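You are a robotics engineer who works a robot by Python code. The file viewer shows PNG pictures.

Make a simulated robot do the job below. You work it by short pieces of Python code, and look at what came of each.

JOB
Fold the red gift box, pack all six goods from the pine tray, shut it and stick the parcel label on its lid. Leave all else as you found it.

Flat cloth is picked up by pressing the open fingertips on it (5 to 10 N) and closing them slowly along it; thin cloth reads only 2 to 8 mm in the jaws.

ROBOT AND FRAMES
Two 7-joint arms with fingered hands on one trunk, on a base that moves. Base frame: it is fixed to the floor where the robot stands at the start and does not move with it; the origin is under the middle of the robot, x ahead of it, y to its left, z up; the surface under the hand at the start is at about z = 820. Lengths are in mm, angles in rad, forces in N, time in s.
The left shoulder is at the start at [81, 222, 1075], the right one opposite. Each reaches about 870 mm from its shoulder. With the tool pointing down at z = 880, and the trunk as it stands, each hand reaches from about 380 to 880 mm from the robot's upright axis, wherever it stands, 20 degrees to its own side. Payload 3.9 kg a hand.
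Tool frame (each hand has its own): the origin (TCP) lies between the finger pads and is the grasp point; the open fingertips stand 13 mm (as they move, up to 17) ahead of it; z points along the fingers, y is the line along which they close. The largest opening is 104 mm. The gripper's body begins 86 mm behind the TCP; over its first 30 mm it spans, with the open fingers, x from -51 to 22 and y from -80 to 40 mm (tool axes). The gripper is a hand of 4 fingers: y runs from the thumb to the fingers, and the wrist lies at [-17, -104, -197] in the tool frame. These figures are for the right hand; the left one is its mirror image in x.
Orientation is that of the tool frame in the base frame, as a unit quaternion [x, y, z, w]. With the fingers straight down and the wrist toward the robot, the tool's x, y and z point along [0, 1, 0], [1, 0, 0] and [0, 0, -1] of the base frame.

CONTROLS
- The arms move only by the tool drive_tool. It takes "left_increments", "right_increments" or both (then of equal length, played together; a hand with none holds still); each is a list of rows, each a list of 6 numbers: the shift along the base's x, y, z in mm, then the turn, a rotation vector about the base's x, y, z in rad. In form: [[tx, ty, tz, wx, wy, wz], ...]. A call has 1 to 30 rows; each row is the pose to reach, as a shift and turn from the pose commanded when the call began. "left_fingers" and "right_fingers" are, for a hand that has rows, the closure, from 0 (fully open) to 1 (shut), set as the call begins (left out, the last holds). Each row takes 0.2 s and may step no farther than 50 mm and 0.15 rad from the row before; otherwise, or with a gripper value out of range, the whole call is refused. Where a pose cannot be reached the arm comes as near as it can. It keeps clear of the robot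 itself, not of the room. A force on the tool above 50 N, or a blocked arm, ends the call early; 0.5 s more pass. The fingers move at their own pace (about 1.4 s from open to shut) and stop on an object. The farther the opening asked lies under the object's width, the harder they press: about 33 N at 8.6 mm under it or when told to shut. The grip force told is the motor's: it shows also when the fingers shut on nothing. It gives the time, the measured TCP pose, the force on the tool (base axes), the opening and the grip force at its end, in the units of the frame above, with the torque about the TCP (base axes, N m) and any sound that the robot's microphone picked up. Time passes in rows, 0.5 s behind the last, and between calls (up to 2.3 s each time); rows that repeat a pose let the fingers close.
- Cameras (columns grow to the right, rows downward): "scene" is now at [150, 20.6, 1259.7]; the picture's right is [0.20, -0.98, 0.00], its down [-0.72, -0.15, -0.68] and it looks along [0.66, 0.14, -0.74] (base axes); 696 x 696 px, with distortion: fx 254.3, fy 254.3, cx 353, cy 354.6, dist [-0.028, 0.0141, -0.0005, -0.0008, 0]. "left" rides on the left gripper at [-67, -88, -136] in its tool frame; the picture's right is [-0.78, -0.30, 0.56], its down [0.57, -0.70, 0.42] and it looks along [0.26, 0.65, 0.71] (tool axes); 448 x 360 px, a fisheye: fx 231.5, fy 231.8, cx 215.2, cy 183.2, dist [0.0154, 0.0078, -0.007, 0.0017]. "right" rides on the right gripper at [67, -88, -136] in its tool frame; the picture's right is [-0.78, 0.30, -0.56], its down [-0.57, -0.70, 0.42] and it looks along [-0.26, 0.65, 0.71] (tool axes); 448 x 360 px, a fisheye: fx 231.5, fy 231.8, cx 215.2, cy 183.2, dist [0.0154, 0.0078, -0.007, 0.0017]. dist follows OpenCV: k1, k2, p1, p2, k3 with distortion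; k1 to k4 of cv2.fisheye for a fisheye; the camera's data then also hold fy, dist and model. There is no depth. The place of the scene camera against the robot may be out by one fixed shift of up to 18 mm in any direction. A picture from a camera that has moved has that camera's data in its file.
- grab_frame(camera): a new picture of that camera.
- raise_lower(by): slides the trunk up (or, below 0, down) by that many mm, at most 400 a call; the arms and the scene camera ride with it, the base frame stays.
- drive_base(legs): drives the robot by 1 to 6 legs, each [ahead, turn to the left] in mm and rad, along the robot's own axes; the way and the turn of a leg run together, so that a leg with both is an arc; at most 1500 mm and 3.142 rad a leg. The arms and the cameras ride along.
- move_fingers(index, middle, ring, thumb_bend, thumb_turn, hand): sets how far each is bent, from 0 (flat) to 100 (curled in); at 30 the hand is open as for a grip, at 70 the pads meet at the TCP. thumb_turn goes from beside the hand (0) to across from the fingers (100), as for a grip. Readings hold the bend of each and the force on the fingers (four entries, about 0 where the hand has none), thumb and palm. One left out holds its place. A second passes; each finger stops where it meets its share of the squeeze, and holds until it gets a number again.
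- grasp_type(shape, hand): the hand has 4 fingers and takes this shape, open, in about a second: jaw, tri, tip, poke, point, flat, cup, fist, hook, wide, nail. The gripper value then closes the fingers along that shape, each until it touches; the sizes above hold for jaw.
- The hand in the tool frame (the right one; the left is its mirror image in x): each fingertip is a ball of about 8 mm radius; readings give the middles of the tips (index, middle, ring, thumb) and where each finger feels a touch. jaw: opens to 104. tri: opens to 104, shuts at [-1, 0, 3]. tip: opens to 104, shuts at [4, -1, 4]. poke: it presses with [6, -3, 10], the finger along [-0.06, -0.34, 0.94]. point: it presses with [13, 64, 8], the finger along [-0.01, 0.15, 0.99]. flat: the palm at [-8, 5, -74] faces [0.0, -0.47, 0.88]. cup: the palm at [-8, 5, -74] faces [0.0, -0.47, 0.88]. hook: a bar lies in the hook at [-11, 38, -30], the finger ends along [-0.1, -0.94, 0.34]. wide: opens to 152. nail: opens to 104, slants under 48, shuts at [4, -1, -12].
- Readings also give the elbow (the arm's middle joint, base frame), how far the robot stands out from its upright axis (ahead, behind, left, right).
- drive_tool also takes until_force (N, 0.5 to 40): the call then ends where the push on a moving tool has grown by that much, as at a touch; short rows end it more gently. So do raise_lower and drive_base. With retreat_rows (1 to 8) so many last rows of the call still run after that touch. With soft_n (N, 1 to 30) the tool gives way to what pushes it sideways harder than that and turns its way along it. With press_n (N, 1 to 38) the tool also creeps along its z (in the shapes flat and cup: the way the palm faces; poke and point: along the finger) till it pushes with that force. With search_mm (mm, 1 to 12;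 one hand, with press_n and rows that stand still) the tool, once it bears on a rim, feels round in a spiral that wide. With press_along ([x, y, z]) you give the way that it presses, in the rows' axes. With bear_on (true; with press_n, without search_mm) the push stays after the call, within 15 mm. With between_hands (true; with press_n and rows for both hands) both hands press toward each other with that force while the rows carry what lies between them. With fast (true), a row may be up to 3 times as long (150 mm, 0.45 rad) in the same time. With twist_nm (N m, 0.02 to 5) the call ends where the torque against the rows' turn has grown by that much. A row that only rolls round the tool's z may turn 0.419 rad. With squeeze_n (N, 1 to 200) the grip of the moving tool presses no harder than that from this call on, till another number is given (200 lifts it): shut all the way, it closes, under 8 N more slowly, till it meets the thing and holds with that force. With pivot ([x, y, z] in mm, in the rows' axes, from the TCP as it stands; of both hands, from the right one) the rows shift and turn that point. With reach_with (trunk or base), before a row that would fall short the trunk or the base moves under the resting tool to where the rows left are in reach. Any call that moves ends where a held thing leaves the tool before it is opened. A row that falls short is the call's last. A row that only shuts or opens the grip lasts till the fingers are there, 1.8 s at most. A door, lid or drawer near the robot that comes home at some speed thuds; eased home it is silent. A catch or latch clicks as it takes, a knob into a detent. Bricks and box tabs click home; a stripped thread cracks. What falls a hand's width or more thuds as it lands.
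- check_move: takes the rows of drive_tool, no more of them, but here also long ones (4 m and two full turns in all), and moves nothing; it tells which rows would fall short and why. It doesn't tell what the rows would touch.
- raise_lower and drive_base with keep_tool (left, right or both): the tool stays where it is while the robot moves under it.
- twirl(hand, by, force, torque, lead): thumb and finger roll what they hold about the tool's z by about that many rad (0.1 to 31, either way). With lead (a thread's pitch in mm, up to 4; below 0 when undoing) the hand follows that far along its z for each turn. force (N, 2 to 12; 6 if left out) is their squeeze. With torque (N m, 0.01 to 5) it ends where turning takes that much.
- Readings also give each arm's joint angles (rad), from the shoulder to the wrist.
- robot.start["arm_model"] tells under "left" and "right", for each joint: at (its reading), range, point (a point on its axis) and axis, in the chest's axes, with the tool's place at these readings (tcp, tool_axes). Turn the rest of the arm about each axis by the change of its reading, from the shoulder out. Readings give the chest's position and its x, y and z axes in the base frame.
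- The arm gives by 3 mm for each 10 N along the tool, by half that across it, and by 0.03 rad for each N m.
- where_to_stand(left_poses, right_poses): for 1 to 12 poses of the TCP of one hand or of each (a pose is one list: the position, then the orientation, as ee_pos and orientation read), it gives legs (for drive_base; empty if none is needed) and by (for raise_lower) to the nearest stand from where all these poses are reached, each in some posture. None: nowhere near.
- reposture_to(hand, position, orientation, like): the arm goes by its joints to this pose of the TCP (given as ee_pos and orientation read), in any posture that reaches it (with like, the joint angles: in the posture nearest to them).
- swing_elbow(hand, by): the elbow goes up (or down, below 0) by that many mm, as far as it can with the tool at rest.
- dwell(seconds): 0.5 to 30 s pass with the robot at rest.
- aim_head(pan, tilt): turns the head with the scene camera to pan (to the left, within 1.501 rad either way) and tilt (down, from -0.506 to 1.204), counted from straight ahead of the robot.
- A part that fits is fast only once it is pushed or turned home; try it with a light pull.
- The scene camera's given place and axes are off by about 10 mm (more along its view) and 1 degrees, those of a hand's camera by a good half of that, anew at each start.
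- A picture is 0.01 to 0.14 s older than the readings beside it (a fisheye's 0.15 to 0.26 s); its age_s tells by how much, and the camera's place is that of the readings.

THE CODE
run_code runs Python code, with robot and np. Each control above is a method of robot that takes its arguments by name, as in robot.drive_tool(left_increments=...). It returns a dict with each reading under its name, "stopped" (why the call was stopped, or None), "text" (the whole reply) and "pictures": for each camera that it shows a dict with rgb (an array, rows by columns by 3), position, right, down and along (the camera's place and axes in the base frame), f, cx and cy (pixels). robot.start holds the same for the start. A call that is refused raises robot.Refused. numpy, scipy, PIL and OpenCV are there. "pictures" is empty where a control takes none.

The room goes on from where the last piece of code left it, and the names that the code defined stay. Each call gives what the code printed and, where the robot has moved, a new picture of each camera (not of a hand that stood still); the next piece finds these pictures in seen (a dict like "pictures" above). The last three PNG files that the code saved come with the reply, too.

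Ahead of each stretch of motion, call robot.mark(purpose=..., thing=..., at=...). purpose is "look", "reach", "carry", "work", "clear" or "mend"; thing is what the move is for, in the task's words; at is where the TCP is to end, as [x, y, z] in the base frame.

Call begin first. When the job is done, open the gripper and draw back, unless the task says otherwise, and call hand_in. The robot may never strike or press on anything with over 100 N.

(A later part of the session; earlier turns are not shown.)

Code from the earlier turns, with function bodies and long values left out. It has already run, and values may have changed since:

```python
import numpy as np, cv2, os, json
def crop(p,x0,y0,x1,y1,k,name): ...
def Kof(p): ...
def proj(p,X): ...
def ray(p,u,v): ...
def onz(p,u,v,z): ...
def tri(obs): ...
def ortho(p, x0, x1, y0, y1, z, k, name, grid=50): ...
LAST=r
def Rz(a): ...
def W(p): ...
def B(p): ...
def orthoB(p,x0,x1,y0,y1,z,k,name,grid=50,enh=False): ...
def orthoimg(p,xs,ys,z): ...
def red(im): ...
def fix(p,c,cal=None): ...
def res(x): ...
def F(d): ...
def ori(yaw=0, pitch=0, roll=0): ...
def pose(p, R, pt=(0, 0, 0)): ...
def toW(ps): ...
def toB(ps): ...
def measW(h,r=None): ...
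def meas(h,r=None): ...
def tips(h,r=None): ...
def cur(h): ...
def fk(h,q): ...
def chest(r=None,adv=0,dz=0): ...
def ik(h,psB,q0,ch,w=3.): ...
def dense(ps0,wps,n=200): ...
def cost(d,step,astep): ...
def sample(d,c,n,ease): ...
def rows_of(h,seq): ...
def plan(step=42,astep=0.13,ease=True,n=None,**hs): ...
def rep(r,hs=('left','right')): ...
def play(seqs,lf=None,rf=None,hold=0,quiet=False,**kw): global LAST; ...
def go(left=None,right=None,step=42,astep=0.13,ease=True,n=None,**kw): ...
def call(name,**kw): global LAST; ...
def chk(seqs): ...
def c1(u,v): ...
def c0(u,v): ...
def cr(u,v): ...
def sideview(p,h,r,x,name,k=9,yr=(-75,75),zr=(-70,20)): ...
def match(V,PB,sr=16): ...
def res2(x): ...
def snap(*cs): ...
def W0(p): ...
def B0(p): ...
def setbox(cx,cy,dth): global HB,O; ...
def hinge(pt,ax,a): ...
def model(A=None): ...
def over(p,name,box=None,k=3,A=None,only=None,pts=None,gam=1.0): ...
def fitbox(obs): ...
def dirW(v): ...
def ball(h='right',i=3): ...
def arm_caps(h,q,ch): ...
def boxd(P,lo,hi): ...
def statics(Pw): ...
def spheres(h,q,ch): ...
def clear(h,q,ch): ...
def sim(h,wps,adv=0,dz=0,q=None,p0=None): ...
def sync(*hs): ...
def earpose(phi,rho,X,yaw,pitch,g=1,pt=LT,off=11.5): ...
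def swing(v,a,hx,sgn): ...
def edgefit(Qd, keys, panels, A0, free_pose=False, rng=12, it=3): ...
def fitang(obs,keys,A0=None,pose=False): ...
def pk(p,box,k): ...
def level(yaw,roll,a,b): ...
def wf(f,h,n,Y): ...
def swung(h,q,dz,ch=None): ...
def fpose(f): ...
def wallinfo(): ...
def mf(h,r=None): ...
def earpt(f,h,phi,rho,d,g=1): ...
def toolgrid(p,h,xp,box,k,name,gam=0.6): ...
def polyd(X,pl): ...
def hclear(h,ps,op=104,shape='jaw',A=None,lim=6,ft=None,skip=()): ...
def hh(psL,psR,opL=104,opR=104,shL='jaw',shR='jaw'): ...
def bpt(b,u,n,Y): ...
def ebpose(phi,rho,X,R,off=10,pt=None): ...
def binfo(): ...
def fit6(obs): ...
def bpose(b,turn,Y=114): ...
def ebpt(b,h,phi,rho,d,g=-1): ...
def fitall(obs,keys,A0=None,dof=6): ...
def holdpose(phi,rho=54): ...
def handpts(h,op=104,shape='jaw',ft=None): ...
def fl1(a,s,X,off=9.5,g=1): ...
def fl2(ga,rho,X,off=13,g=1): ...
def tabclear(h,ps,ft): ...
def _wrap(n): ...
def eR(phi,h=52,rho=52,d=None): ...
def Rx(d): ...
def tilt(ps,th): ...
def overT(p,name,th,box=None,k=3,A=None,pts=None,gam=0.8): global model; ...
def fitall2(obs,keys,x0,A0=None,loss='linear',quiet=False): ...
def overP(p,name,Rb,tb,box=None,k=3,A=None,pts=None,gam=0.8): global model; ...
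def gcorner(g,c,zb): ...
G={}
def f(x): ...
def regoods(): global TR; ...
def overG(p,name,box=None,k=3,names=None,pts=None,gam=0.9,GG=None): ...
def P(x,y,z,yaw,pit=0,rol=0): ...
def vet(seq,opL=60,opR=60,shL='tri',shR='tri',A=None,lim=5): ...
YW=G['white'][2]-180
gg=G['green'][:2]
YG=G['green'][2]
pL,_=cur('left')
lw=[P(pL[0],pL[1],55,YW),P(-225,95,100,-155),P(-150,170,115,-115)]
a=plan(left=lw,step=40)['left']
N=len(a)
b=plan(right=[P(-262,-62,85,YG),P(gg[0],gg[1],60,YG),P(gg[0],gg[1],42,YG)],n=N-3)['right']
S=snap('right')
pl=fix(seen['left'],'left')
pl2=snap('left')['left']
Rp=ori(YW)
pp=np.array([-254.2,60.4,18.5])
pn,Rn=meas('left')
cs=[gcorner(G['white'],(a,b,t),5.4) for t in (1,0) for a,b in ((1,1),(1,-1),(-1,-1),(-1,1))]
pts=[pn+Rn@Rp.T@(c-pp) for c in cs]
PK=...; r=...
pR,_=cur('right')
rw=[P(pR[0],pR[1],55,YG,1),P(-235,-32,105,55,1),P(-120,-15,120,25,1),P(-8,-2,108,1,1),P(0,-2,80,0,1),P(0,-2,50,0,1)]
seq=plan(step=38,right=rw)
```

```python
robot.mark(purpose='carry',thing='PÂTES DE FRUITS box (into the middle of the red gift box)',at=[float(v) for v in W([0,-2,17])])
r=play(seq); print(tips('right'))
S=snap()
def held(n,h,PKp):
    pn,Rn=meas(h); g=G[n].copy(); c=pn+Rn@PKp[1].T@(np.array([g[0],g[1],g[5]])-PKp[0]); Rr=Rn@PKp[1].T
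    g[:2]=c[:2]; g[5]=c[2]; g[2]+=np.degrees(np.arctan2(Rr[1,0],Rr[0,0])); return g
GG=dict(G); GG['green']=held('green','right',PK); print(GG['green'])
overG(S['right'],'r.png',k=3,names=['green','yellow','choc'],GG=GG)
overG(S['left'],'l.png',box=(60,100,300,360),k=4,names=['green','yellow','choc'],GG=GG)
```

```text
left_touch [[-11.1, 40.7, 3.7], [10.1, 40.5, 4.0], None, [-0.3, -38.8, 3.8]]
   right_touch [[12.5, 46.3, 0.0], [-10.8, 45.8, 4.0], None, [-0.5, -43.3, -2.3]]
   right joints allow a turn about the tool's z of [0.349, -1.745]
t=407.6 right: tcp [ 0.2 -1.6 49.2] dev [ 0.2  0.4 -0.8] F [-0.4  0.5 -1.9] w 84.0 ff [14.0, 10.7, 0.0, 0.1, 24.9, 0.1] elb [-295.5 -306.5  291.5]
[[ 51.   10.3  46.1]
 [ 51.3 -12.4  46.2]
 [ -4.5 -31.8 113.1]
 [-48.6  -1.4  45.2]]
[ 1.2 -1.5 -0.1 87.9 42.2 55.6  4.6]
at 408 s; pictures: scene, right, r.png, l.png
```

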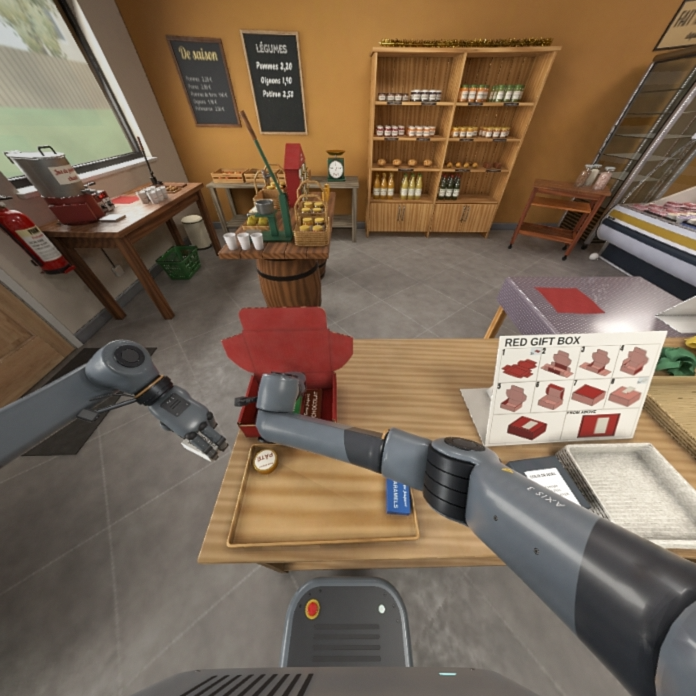

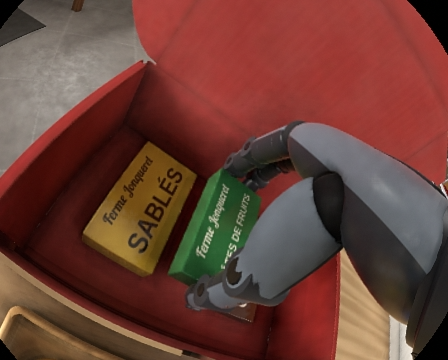

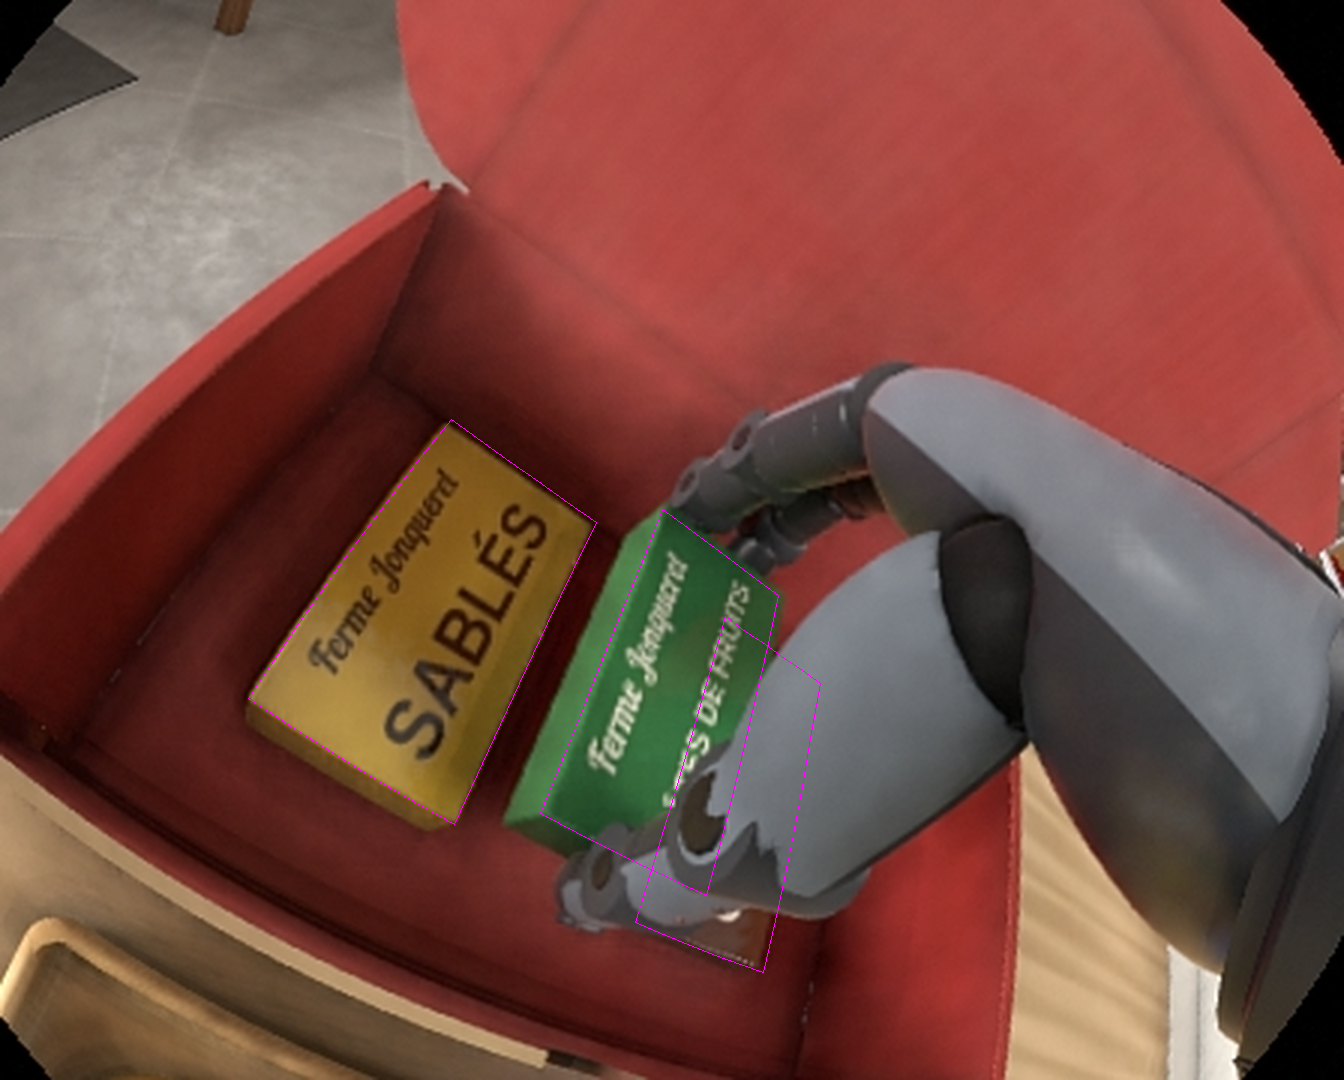

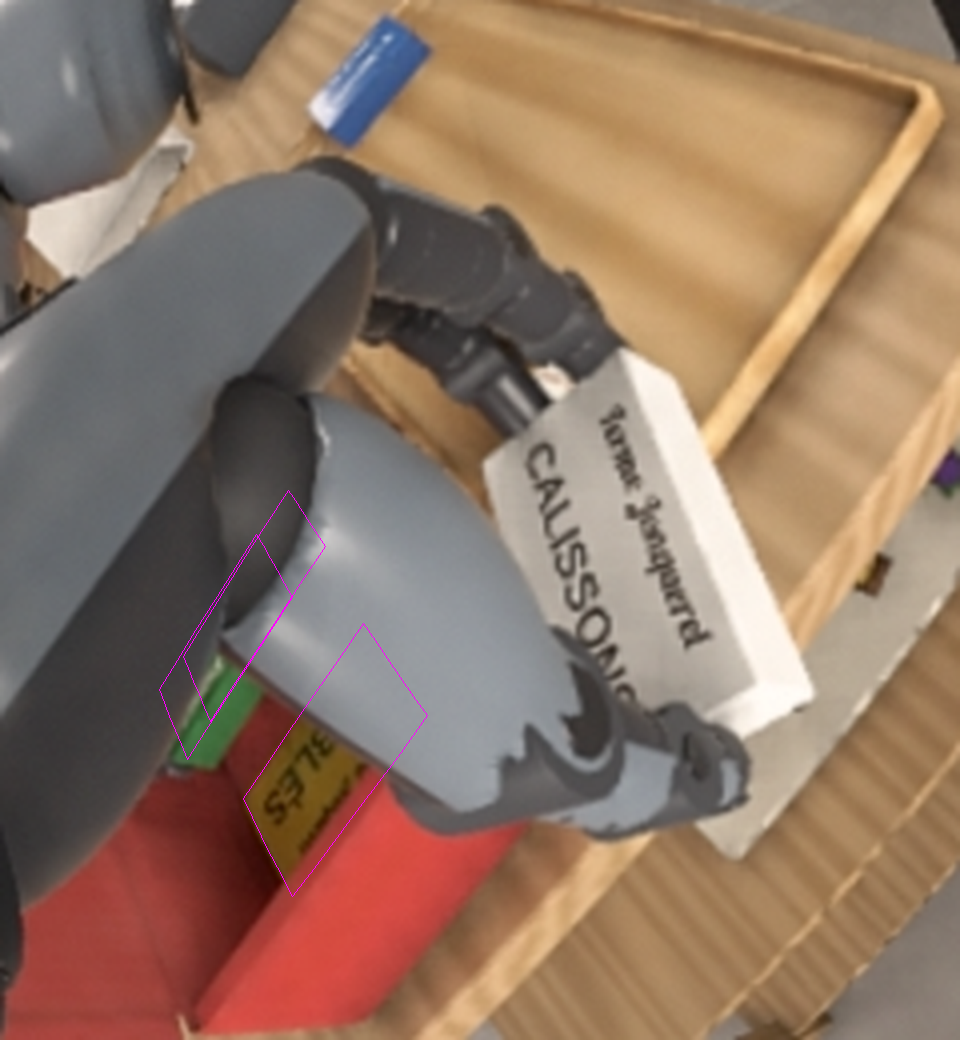

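```python
r=go(right=[P(0,-2,16.5,0,1)],n=4); print(tips('right'))
G['green'][:3]=[1.2,-1.8,0]; G['green'][5]=23
gb=G['blue'][:2]; YB=G['blue'][2]
rw=[P(0,-2,60,0,1),P(-6,-8,104,0,1),P(-110,-130,115,-3,1),P(gb[0]+8,gb[1]+10,80,YB,1),P(gb[0],gb[1],44,YB,1)]
lw=[P(-100,135,118,-108),P(0,60,116,-94),P(31,39,90,-90),P(31,39,39,-90)]
a=plan(right=rw,step=42)['right']; b=plan(left=lw,step=32)['left']; print(len(a),len(b))
D=5; N=max(len(a),len(b)+D)
seq={'right':[cur('right')]*2+a+[a[-1]]*(N-len(a)),'left':[cur('left')]*(2+D)+b+[b[-1]]*(N-len(b)-D)}
vet(seq,76,100); sim('right',rw); sim('left',lw)
```

```text
left_touch [[-11.6, 40.8, 4.3], [10.9, 40.9, 4.1], None, [0.2, -39.0, 2.9]]
   right_touch [[11.8, 46.9, 0.6], [-11.0, 45.9, 3.5], None, [-0.1, -43.6, -2.1]]
   right joints allow a turn about the tool's z of [0.349, -1.047]
t=408.9 right: tcp [ 0.2 -1.8 17.9] dev [0.2 0.2 1.4] F [ 0.4 -0.4 -1.1] w 84.0 ff [14.0, 10.8, 0.0, 0.0, 24.9, 0.0] elb [-291.3 -301.8  299.6]
[[ 51.1  10.2  14.8]
 [ 51.3 -12.5  14.9]
 [ -4.4 -32.   81.8]
 [-48.5  -1.6  13.9]]
13 10
rows 17 hand-hand (40, 'palm', 'cam', 2)
right [ 0. -2. 60.] err 0.0/0.0 q [0.89, 0.02, -1.31, 1.13, 0.2, -1.21, 1.45] elb0 [-324.7 -145.2  306.9] {}
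right [ -6.  -8. 104.] err 0.0/0.0 q [0.91, 0.09, -1.25, 1.3, 0.22, -1.33, 1.41] elb0 [-315.9 -162.3  312. ] {}
right [-110. -130.  115.] err 0.0/0.0 q [0.62, 0.51, -1.26, 1.98, 0.07, -1.55, 1.48] elb0 [-363.  -300.9  280. ] {}
right [-230.4 -257.1   80. ] err 0.0/0.0 q [0.27, 0.99, -1.37, 2.37, -0.24, -1.43, 1.64] elb0 [-467.7 -430.   313.7] {}
right [-238.4 -267.1   44. ] err 0.0/0.0 q [0.23, 1.0, -1.4, 2.28, -0.31, -1.34, 1.69] elb0 [-478.9 -433.2  313. ] {}
left [-100.  135.  118.] err 0.0/0.0 q [0.37, 1.05, -0.5, 1.35, -1.37, 1.5, 1.35] elb0 [-472.5  474.4  354.7] {}
left [  0.  60. 116.] err 0.0/0.0 q [0.65, 0.8, -0.59, 1.05, -1.47, 1.38, 1.57] elb0 [-392.5  416.8  341.8] {}
left [31. 39. 90.] err 0.0/0.0 q [0.72, 0.68, -0.62, 0.86, -1.5, 1.31, 1.56] elb0 [-366.9  385.6  337.5] {}
left [31. 39. 39.] err 0.0/0.0 q [0.73, 0.59, -0.64, 0.69, -1.51, 1.26, 1.43] elb0 [-361.1  363.6  325.2] {}
at 409 s; pictures: scene, right
```

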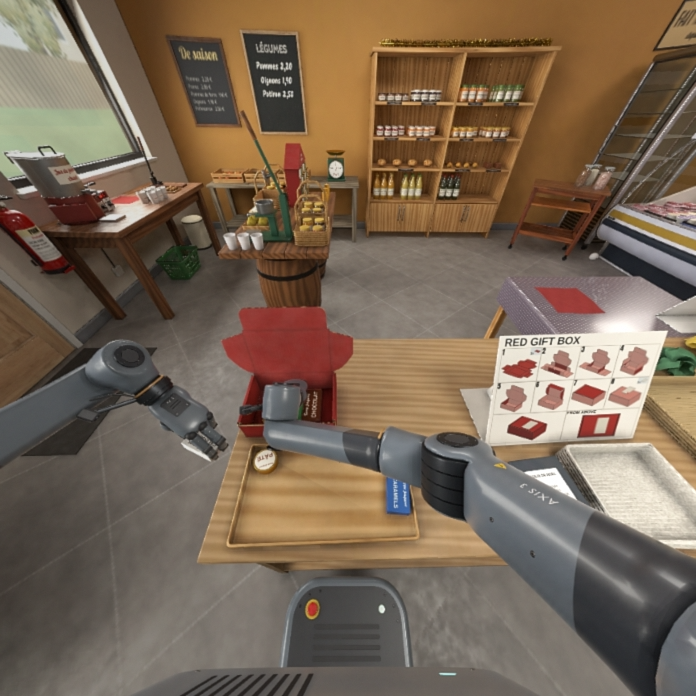

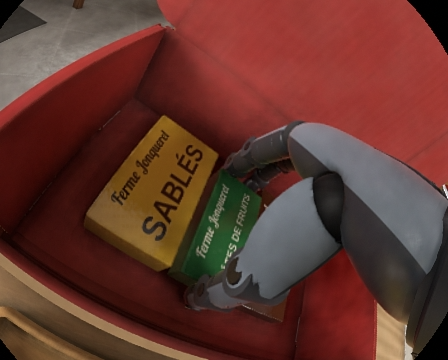

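```python
robot.mark(purpose='carry',thing='CALISSONS box (onto the goods in the red gift box); right hand on to the CARAMELS',at=[float(v) for v in W([31,39,39])])
low=P(0,-2,14.5,0,1); seq['right'][0]=low; seq['right'][1]=low
r=play(seq,rf=0.06); print(tips('left'),tips('right'))
S=snap()
GG=dict(G); GG['white']=held('white','left',(np.array([-254.2,60.4,20.5]),ori(YW))); print(GG['white'])
overG(S['left'],'l.png',k=3,names=['green','yellow','choc','white'],GG=GG)
overG(S['right'],'r.png',k=3,names=['blue'],pts=[np.r_[t[:2],G['blue'][5]] for t in tips('right')[[0,1,3]]])
```

```text
left_touch [[-11.5, 39.1, 3.8], [10.7, 40.2, 3.0], None, [-0.7, -40.2, 3.3]]
   left joints allow a turn about the tool's z of [0.349, -1.047]
   right joints allow a turn about the tool's z of [1.396, -4.712]
t=412.8 right: tcp [-239.6 -267.5   43.4] dev [-1.2 -0.4 -0.6] F [-0.  -0.2  0. ] w 92.3 ff [0.1, 0.0, 0.0, 0.1, 0.1, 0.0] elb [-447.1 -594.2  317. ]
t=412.8 left: tcp [28.3 37.1 44.5] dev [-2.7 -1.9  5.5] F [-0.8  0.9  2.2] w 71.4 ff [10.9, 11.8, 0.1, 0.0, 23.2, 0.0] elb [-282.1  198.2  322.7]
[[ 17.2  -7.9  40.8]
 [ 39.7  -8.5  41.7]
 [ 58.7  41.6 109.4]
 [ 28.6  81.7  40.9]] [[-182.9 -261.4   40.8]
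 [-183.3 -284.4   40.2]
 [-250.  -296.3   96.9]
 [-295.9 -261.5   40.3]]
[28.4 38.1 90.3 79.4 43.  48.4  5.9]
at 413 s; pictures: scene, right, left, l.png, r.png
```

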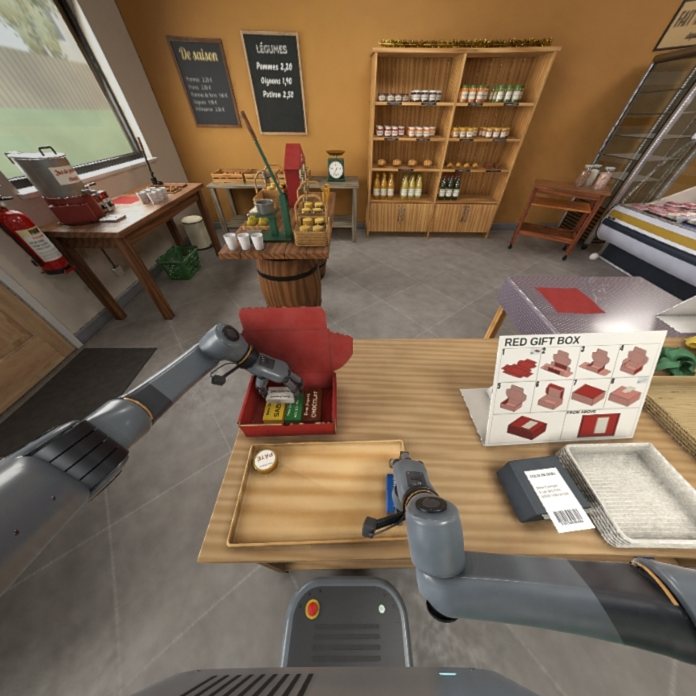

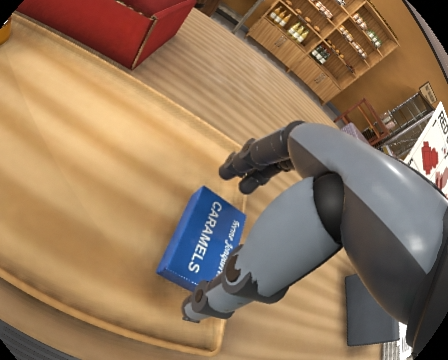

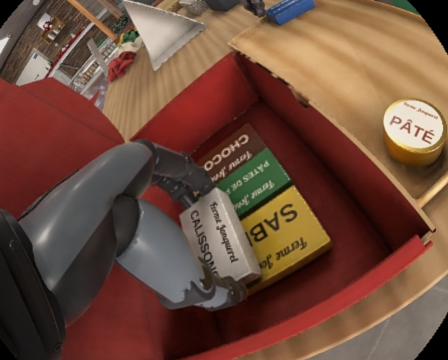

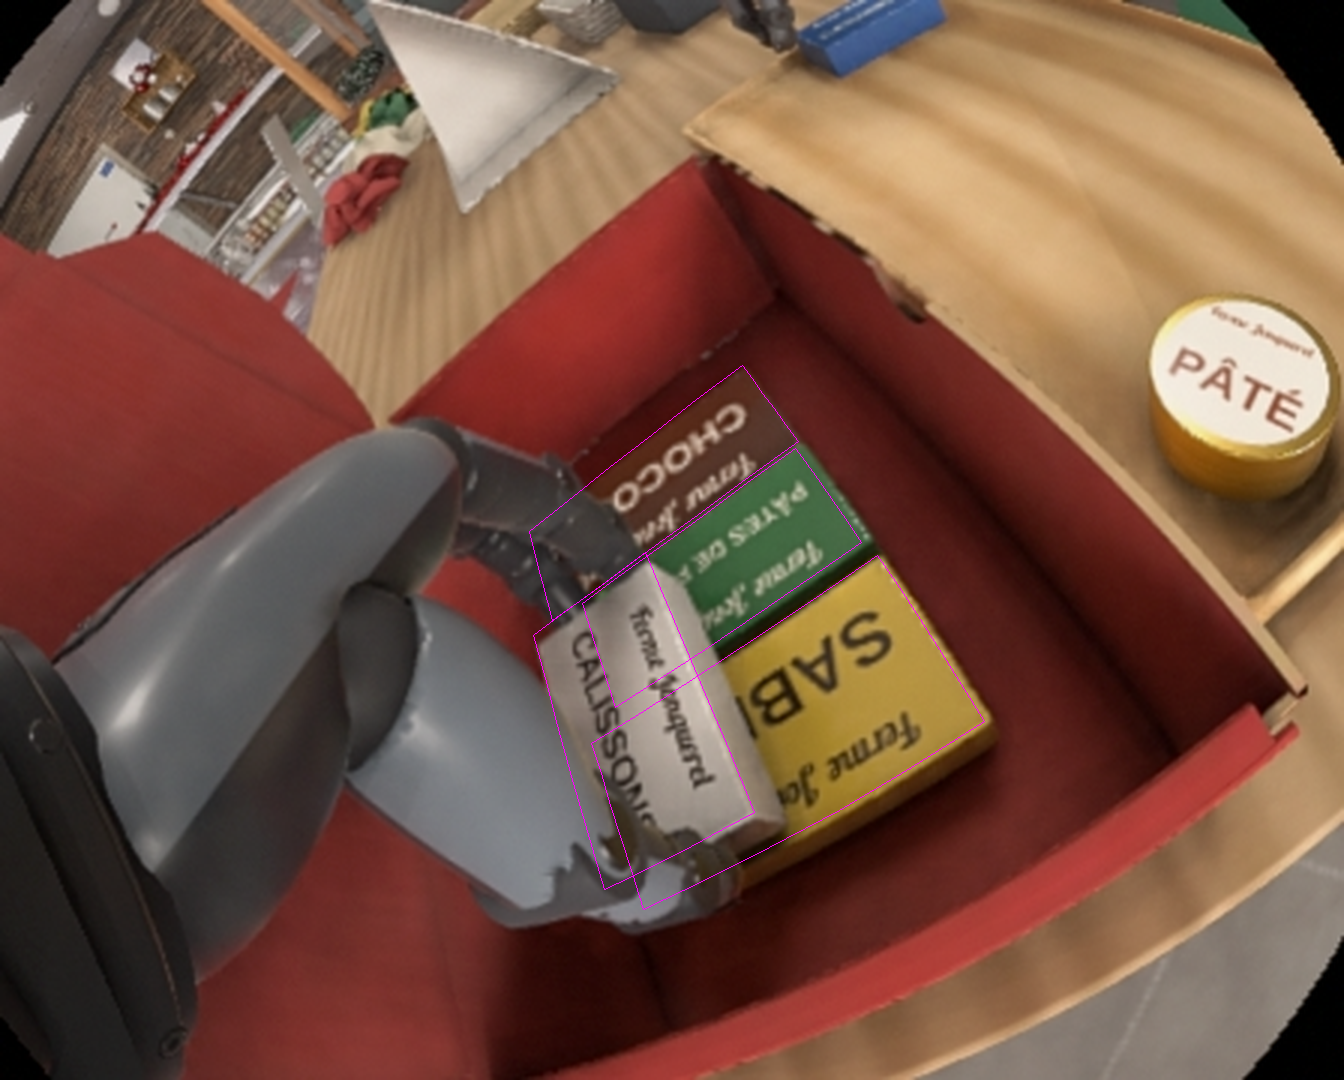

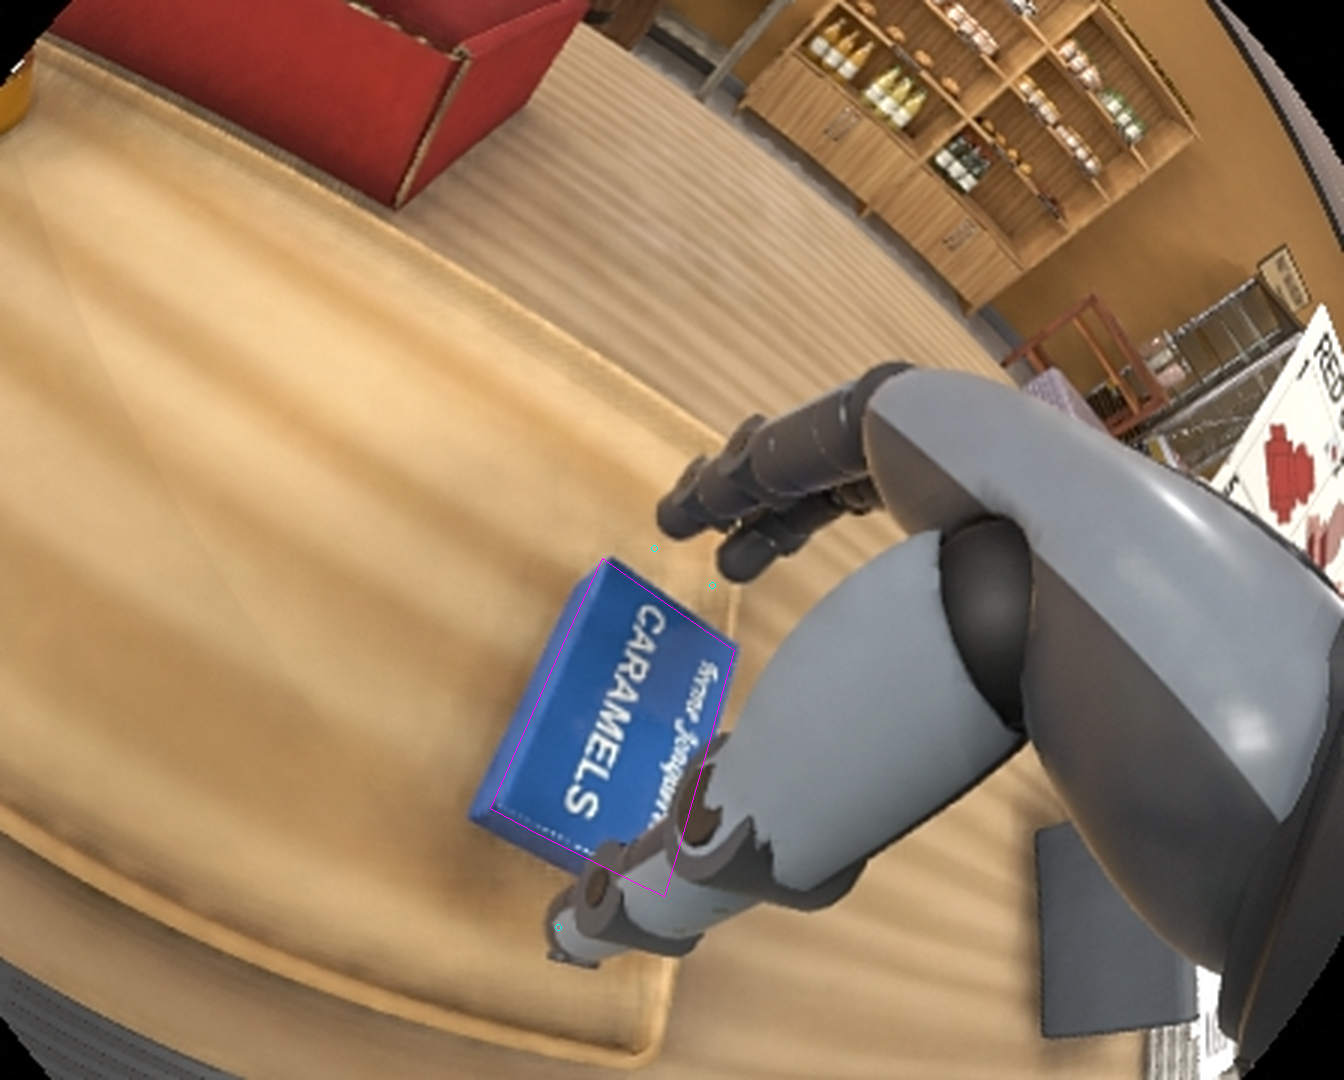

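```python
G['white']=GG['white'].copy(); G['white'][5]=44
gt=G['tin'][:2]
robot.mark(purpose='reach',thing='CARAMELS box in the pine tray; left hand on to the PÂTÉ tin',at=[float(v) for v in W([*gb,18])])
a=plan(right=[P(gb[0]+1.8,gb[1]+4,18,YB,1)],n=4)['right']; b=plan(left=[P(31,39,75,-90),P(20,41,108,-92)],n=4)['left']
seq={'right':[cur('right')]*2+a,'left':[cur('left')]*2+b}; vet(seq,91,92)
r=play(seq,lf=0.13,rf=0.115); print(tips('right'))
if not r['stopped'] and abs(mf('right')[2])<4 and max(LAST['right_finger forces'])<2:
    b=plan(left=[P(-60,48,118,-108),P(gt[0]+10,gt[1]+3,95,-132),P(gt[0]+1,gt[1]+1,46,-135)],step=42)['left']
    seq={'right':[cur('right')]*len(b),'left':b}; vet(seq,70,80)
    r=play(seq,rf=1.0,lf=0.35,squeeze_n=24); print(tips('right'),LAST['right_gripper_force'],tips('left')); PK=meas('right')
    S=snap()
    overG(S['left'],'l.png',k=3,names=['tin'],pts=[np.r_[t[:2],18] for t in tips('left')[[0,1,3]]])
    overG(S['right'],'r.png',box=(0,0,224,180),k=6,names=['tin'],pts=[np.r_[t[:2],18] for t in tips('left')[[0,1,3]]])
```

```text
rows 6 hand-hand (296, 'idx2', 'idx1', 4)
   left joints allow a turn about the tool's z of [1.047, -1.047]
   right joints allow a turn about the tool's z of [1.571, -4.887]
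t=415.3 right: tcp [-236.4 -264.6   17.7] dev [ 0.2 -1.5 -0.3] F [-0.2  0.1  0.1] w 93.6 ff [0.0, 0.1, 0.0, 0.0, 0.0, 0.1] elb [-449.8 -586.8  309.6]
t=415.3 left: tcp [ 17.8  39.9 109.5] dev [-2.2 -1.1  1.5] F [ 0.3 -0.2  0.3] w 88.4 ff [0.0, 0.1, 0.1, 0.1, 0.0, 0.1] elb [-289.2  230.3  343.4]
[[-181.4 -257.7   14.3]
 [-183.9 -281.3   14.2]
 [-246.7 -293.4   71.3]
 [-290.7 -258.9   13.8]]
rows 8 hand-hand (221, 'mid1', 'cam', 5)
   right_touch [[10.8, 40.6, 4.0], [-10.8, 41.3, 3.6], None, [0.3, -38.8, 2.9]]
   left joints allow a turn about the tool's z of [5.76, -2.094]
   right joints allow a turn about the tool's z of [1.571, -4.887]
t=417.4 right: tcp [-236.5 -264.5   17.9] dev [ 0.1 -1.4 -0.1] F [-0.3  1.6  0.2] w 75.2 ff [10.6, 12.1, 0.0, 0.0, 22.5, 0.1] elb [-450.4 -586.   308.7]
t=417.4 left: tcp [-155.8   49.9   48.9] dev [-0.7 -2.3  2.9] F [ 0.  -0.4 -0.2] w 67.1 ff [0.0, 0.0, 0.1, 0.1, 0.0, 0.0] elb [-362.   277.5  322.7]
[[-189.  -257.4   15. ]
 [-192.8 -279.3   14.9]
 [-246.2 -293.3   81.8]
 [-281.4 -259.1   14.7]] 24.2 [[-192.7   28.    45.1]
 [-178.4   11.8   44.8]
 [-129.6   33.9  103.4]
 [-126.    79.4   46.6]]
at 417 s; pictures: scene, right, left, l.png, r.png
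```

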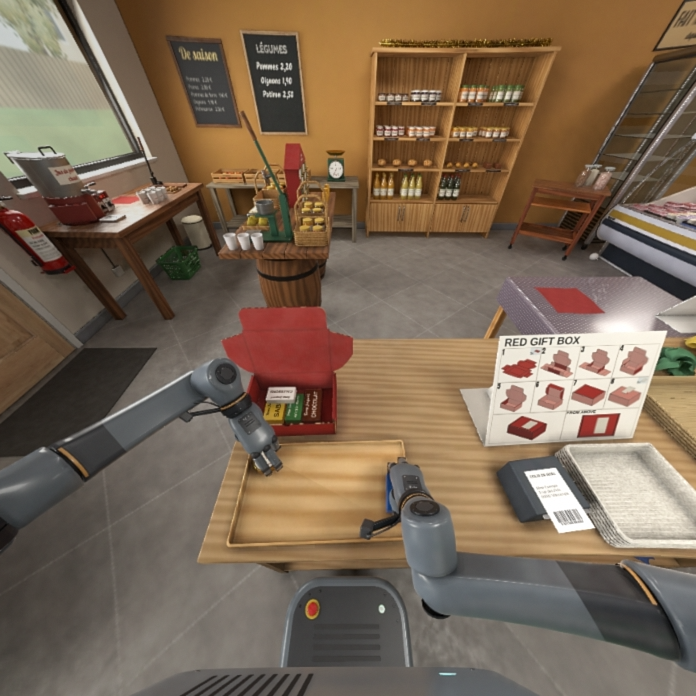

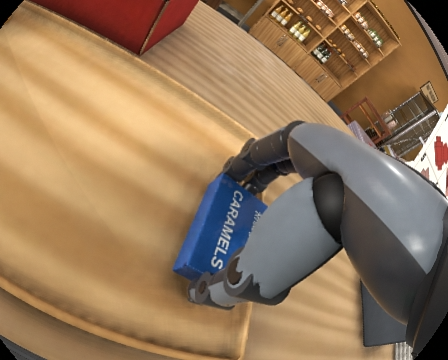

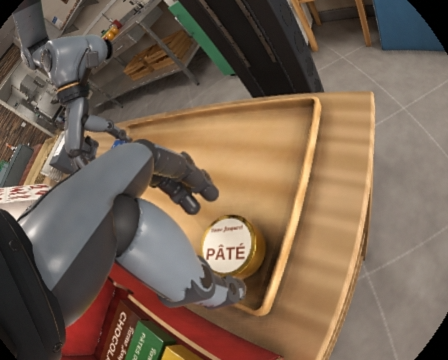

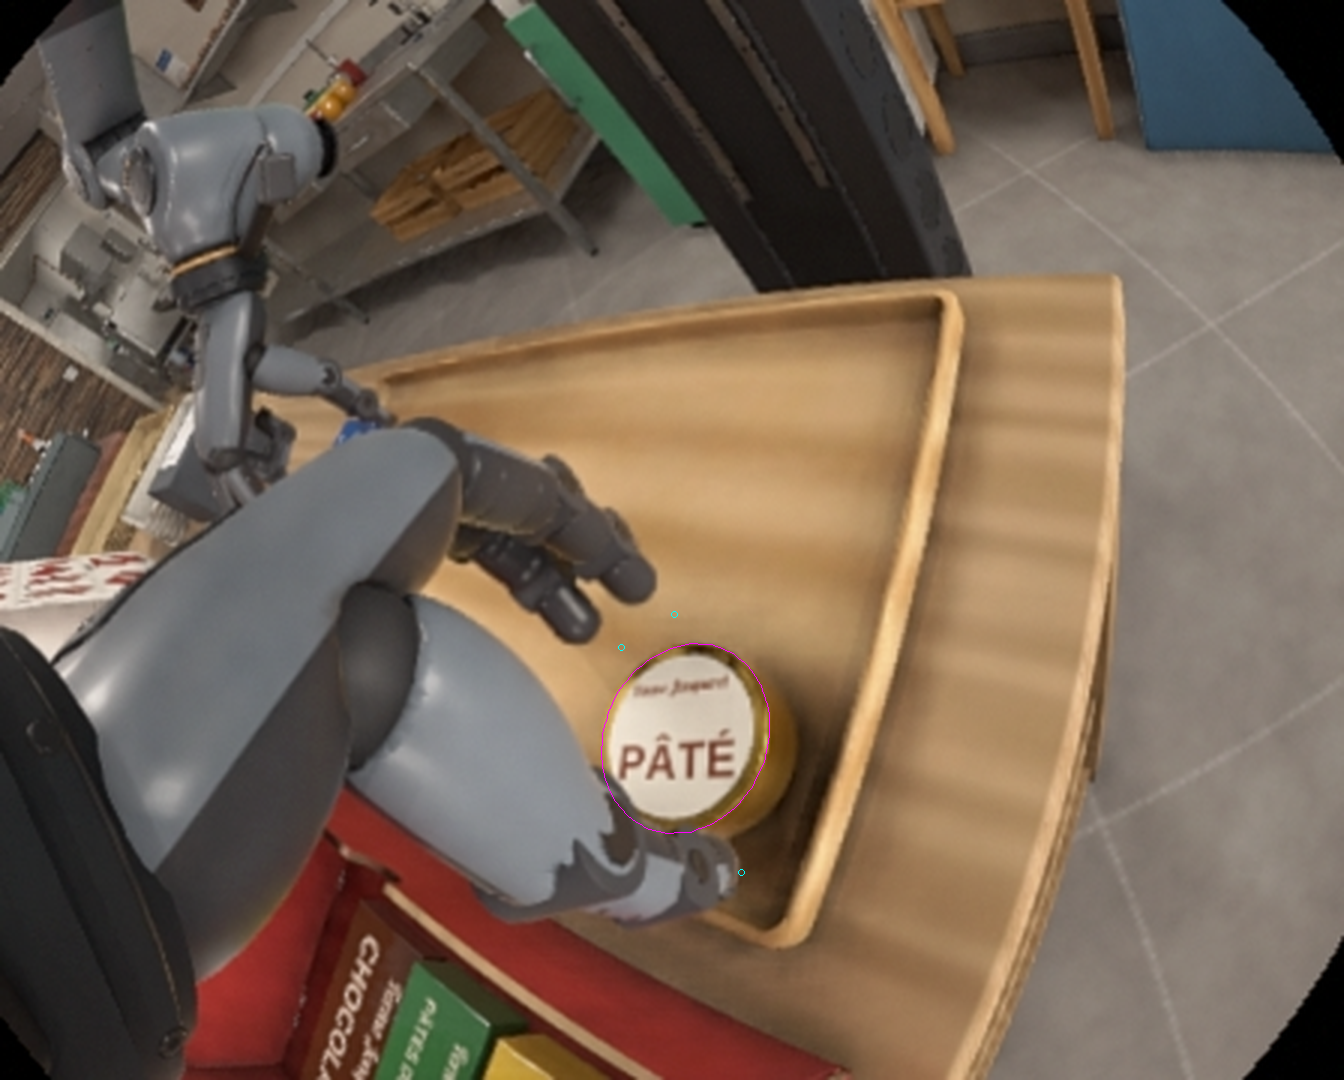

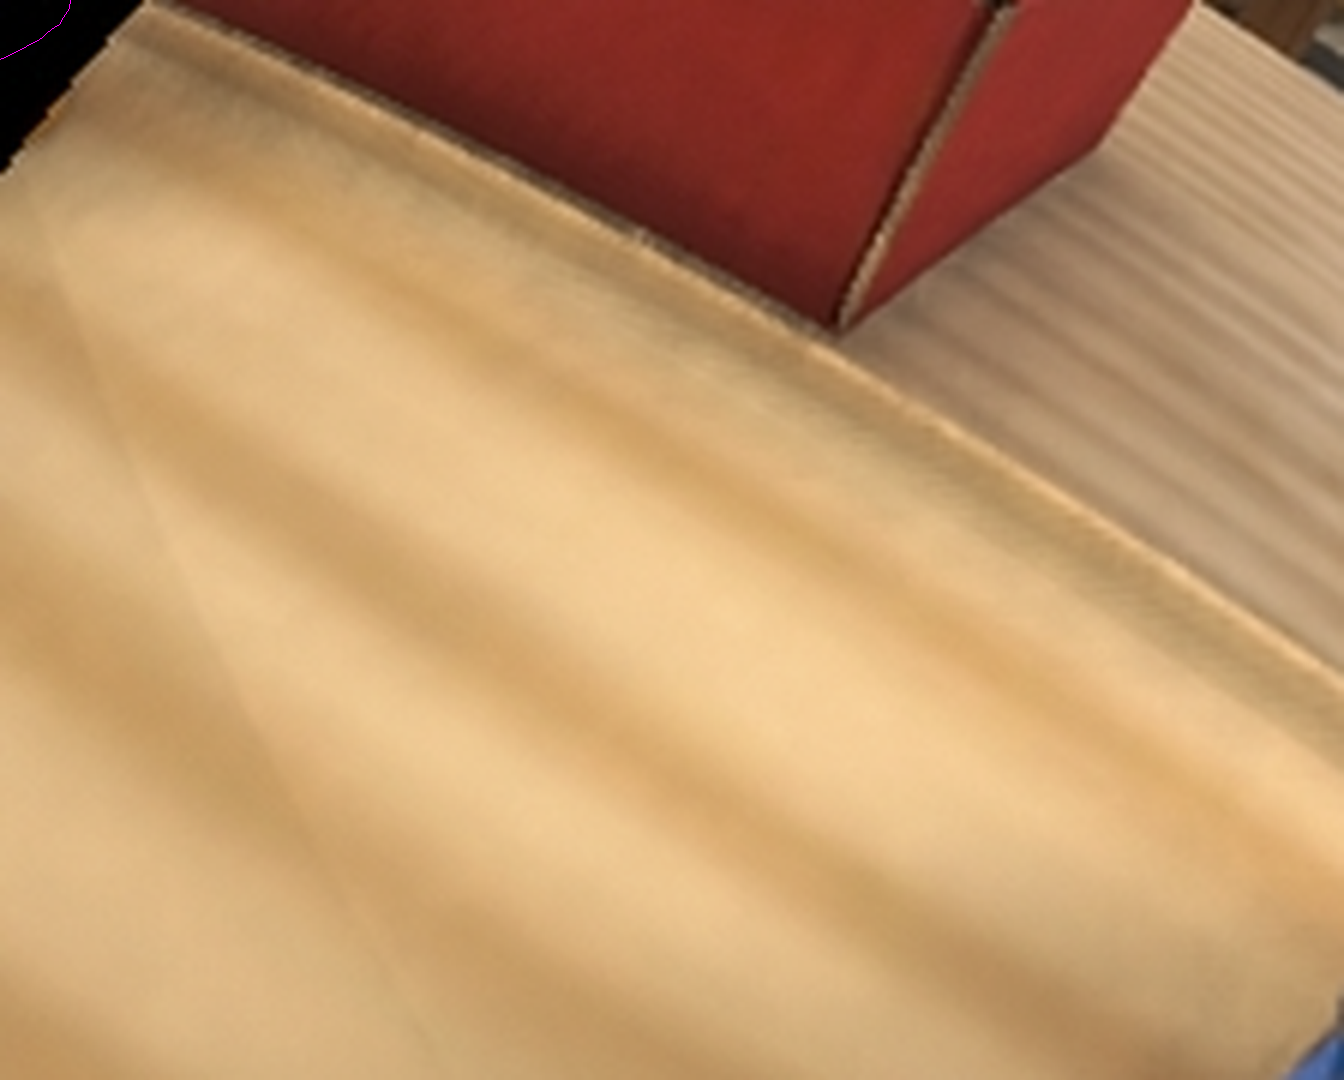

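```python
l=pk(S['left'],(0,0),3)
for o in (l(797,885),l(820,800),l(778,927),l(735,920),l(715,910)): print(B(onz(o[0],o[1],o[2],W([0,0,18])[2])))
pR,_=cur('right')
rw=[P(pR[0],pR[1]+1,55,YB,1),P(-205,-235,105,-5,1),P(-90,-120,120,-2,1),P(-2,-62,106,0,1),P(4,-58,75,0,1),P(4,-58,28,0,1)]
a=plan(right=rw,step=38)['right']; b=plan(left=[P(gt[0]-0.5,gt[1]+1,17.5,-135)],n=4)['left']
seq={'right':a,'left':b+[b[-1]]*(len(a)-4)}; vet(seq,68,76); sim('right',rw)
```

```text
[-128.3   95.6   18. ]
[-151.2   93.8   18. ]
[-116.1   94.7   18. ]
[-113.3   82.5   18. ]
[-113.6   75.9   18. ]
rows 13 hand-hand (21, 'palm', 'cam', 12)
right [-236.6 -262.1   55. ] err 0.0/0.0 q [0.29, 1.0, -1.43, 2.3, -0.27, -1.37, 1.7] elb0 [-467.3 -431.9  318.6] {}
right [-205. -235.  105.] err 0.0/0.0 q [0.4, 0.92, -1.36, 2.36, -0.11, -1.5, 1.61] elb0 [-434.6 -413.   313.9] {}
right [ -90. -120.  120.] err 0.0/0.0 q [0.7, 0.5, -1.28, 1.92, 0.14, -1.51, 1.49] elb0 [-344.9 -292.1  296.3] {}
right [ -2. -62. 106.] err 0.0/0.0 q [0.88, 0.27, -1.26, 1.47, 0.25, -1.32, 1.41] elb0 [-311.7 -214.2  315.7] {}
right [  4. -58.  75.] err 0.0/0.0 q [0.87, 0.22, -1.3, 1.35, 0.23, -1.24, 1.43] elb0 [-316.2 -202.7  310.1] {}
right [  4. -58.  28.] err 0.0/0.0 q [0.84, 0.17, -1.35, 1.21, 0.19, -1.13, 1.47] elb0 [-326.1 -190.4  299.6] {}
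at 417 s; pictures: none, as the robot has not moved
```

```python
robot.mark(purpose='reach',thing='PÂTÉ tin in the pine tray; right hand lifts the CARAMELS',at=[float(v) for v in W([*gt,19])])
a=plan(right=[P(pR[0],pR[1]+1,50,YB,1),P(-225,-255,88,-5,1)],n=4)['right']
r=play({'right':a,'left':b}); print(tips('left'))
if not r['stopped'] and abs(mf('left')[2])<4 and max(LAST['left_finger forces'])<2:
    a=plan(right=[P(-180,-235,112,-4,1),P(-100,-200,118,-2,1)],n=6)['right']
    seq={'right':a,'left':[cur('left')]*6}; vet(seq,56,76)
    r=play(seq,lf=1.0,squeeze_n=24); print(tips('left'),LAST['left_gripper_force'],LAST['left_fingertips']); PKT=meas('left')
pL,_=cur('left')
lw=[P(pL[0],pL[1],60,-135),P(pL[0]+12,pL[1],105,-128),P(-70,48,118,-104),P(-24,47,100,-91),P(-22,47,70,-90),P(-22,47,39.5,-90)]
seq=plan(left=lw,step=32); vet(seq,56,76)
```

```text
right_touch [[11.2, 40.9, 3.9], [-11.0, 41.0, 4.1], None, [0.1, -38.5, 2.7]]
   left joints allow a turn about the tool's z of [3.84, -2.094]
   right joints allow a turn about the tool's z of [0.698, -1.745]
t=418.7 right: tcp [-224.1 -255.3   87.5] dev [ 0.9 -0.3 -0.5] F [ 0.8 -0.4 -1.5] w 75.2 ff [10.6, 11.8, 0.0, 0.0, 22.4, 0.1] elb [-432.8 -592.3  322.4]
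t=418.7 left: tcp [-156.3   50.5   18.7] dev [ 0.3 -1.7  1.2] F [-0.3  0.5  0.3] w 67.1 ff [0.0, 0.0, 0.1, 0.0, 0.0, 0.0] elb [-359.5  269.3  313.5]
[[-193.2   28.6   14.9]
 [-178.9   12.4   14.6]
 [-130.    34.5   73.2]
 [-126.5   80.    16.4]]
rows 6 hand-hand (185, 'palm', 'thT', 5)
   left_touch [[-7.7, 25.3, 3.2], [9.5, 26.9, 4.3], None, [0.2, -27.3, 2.3]]
   right_touch [[10.8, 41.0, 4.2], [-10.7, 40.1, 4.1], None, [0.9, -39.2, 2.0]]
   left joints allow a turn about the tool's z of [3.84, -2.094]
   right joints allow a turn about the tool's z of [0.873, -4.538]
t=420.4 right: tcp [ -98.7 -199.7  119.3] dev [1.3 0.3 1.3] F [-0.3 -0.1 -1.5] w 74.7 ff [11.0, 11.6, 0.1, 0.1, 22.4, 0.0] elb [-342.2 -535.1  315.7]
t=420.4 left: tcp [-156.2   50.4   18.8] dev [ 0.4 -1.8  1.3] F [1.1 0.  0. ] w 43.5 ff [11.4, 12.1, 0.0, 0.0, 23.4, 0.0] elb [-359.5  269.3  313.5]
[[-183.9   35.8   14.5]
 [-169.3   20.9   14.8]
 [-130.    35.1   78.7]
 [-132.7   73.8   16. ]] 23.6 [[-9.5, 29.9, 4.4], [11.4, 30.2, 4.1], [29.4, -7.3, -59.9], [0.3, -33.1, 2.7]]
rows 11 hand-hand (139, 'palm', 'cam', 2)
at 420 s; pictures: scene, right, left
```

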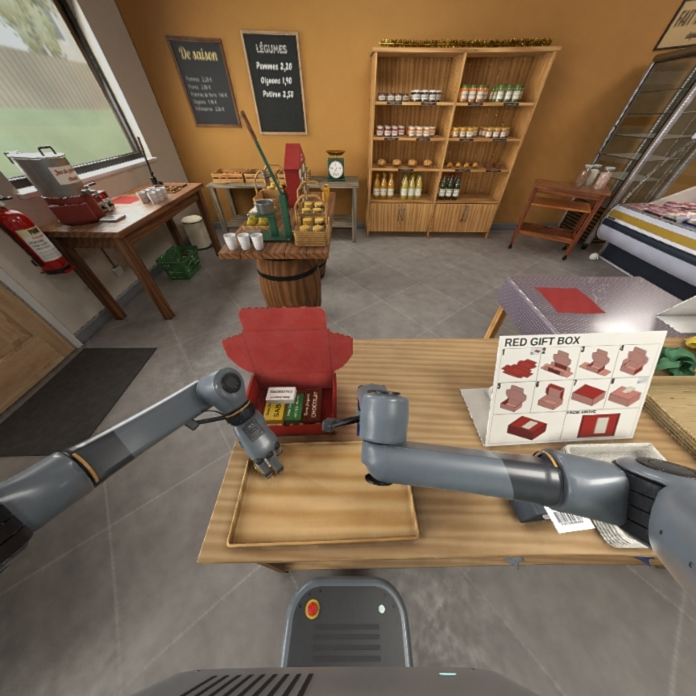

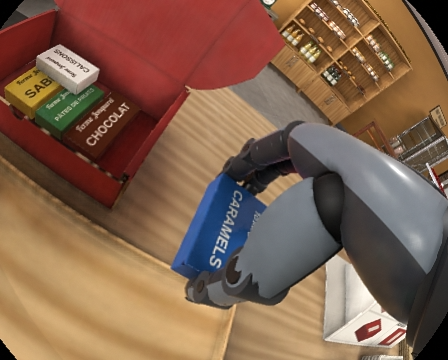

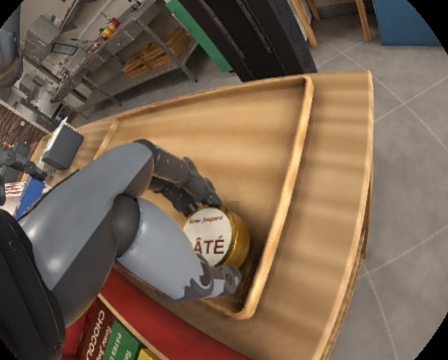

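```python
S=snap('right','scene')
overG(S['right'],'r.png',box=(0,20,200,180),k=7,names=['green','yellow','choc','white'])
overG(S['scene'],'s.png',box=(240,370,350,440),k=12,names=['green','yellow','choc','white'])
```

```text
at 420 s; pictures: r.png, s.png
```

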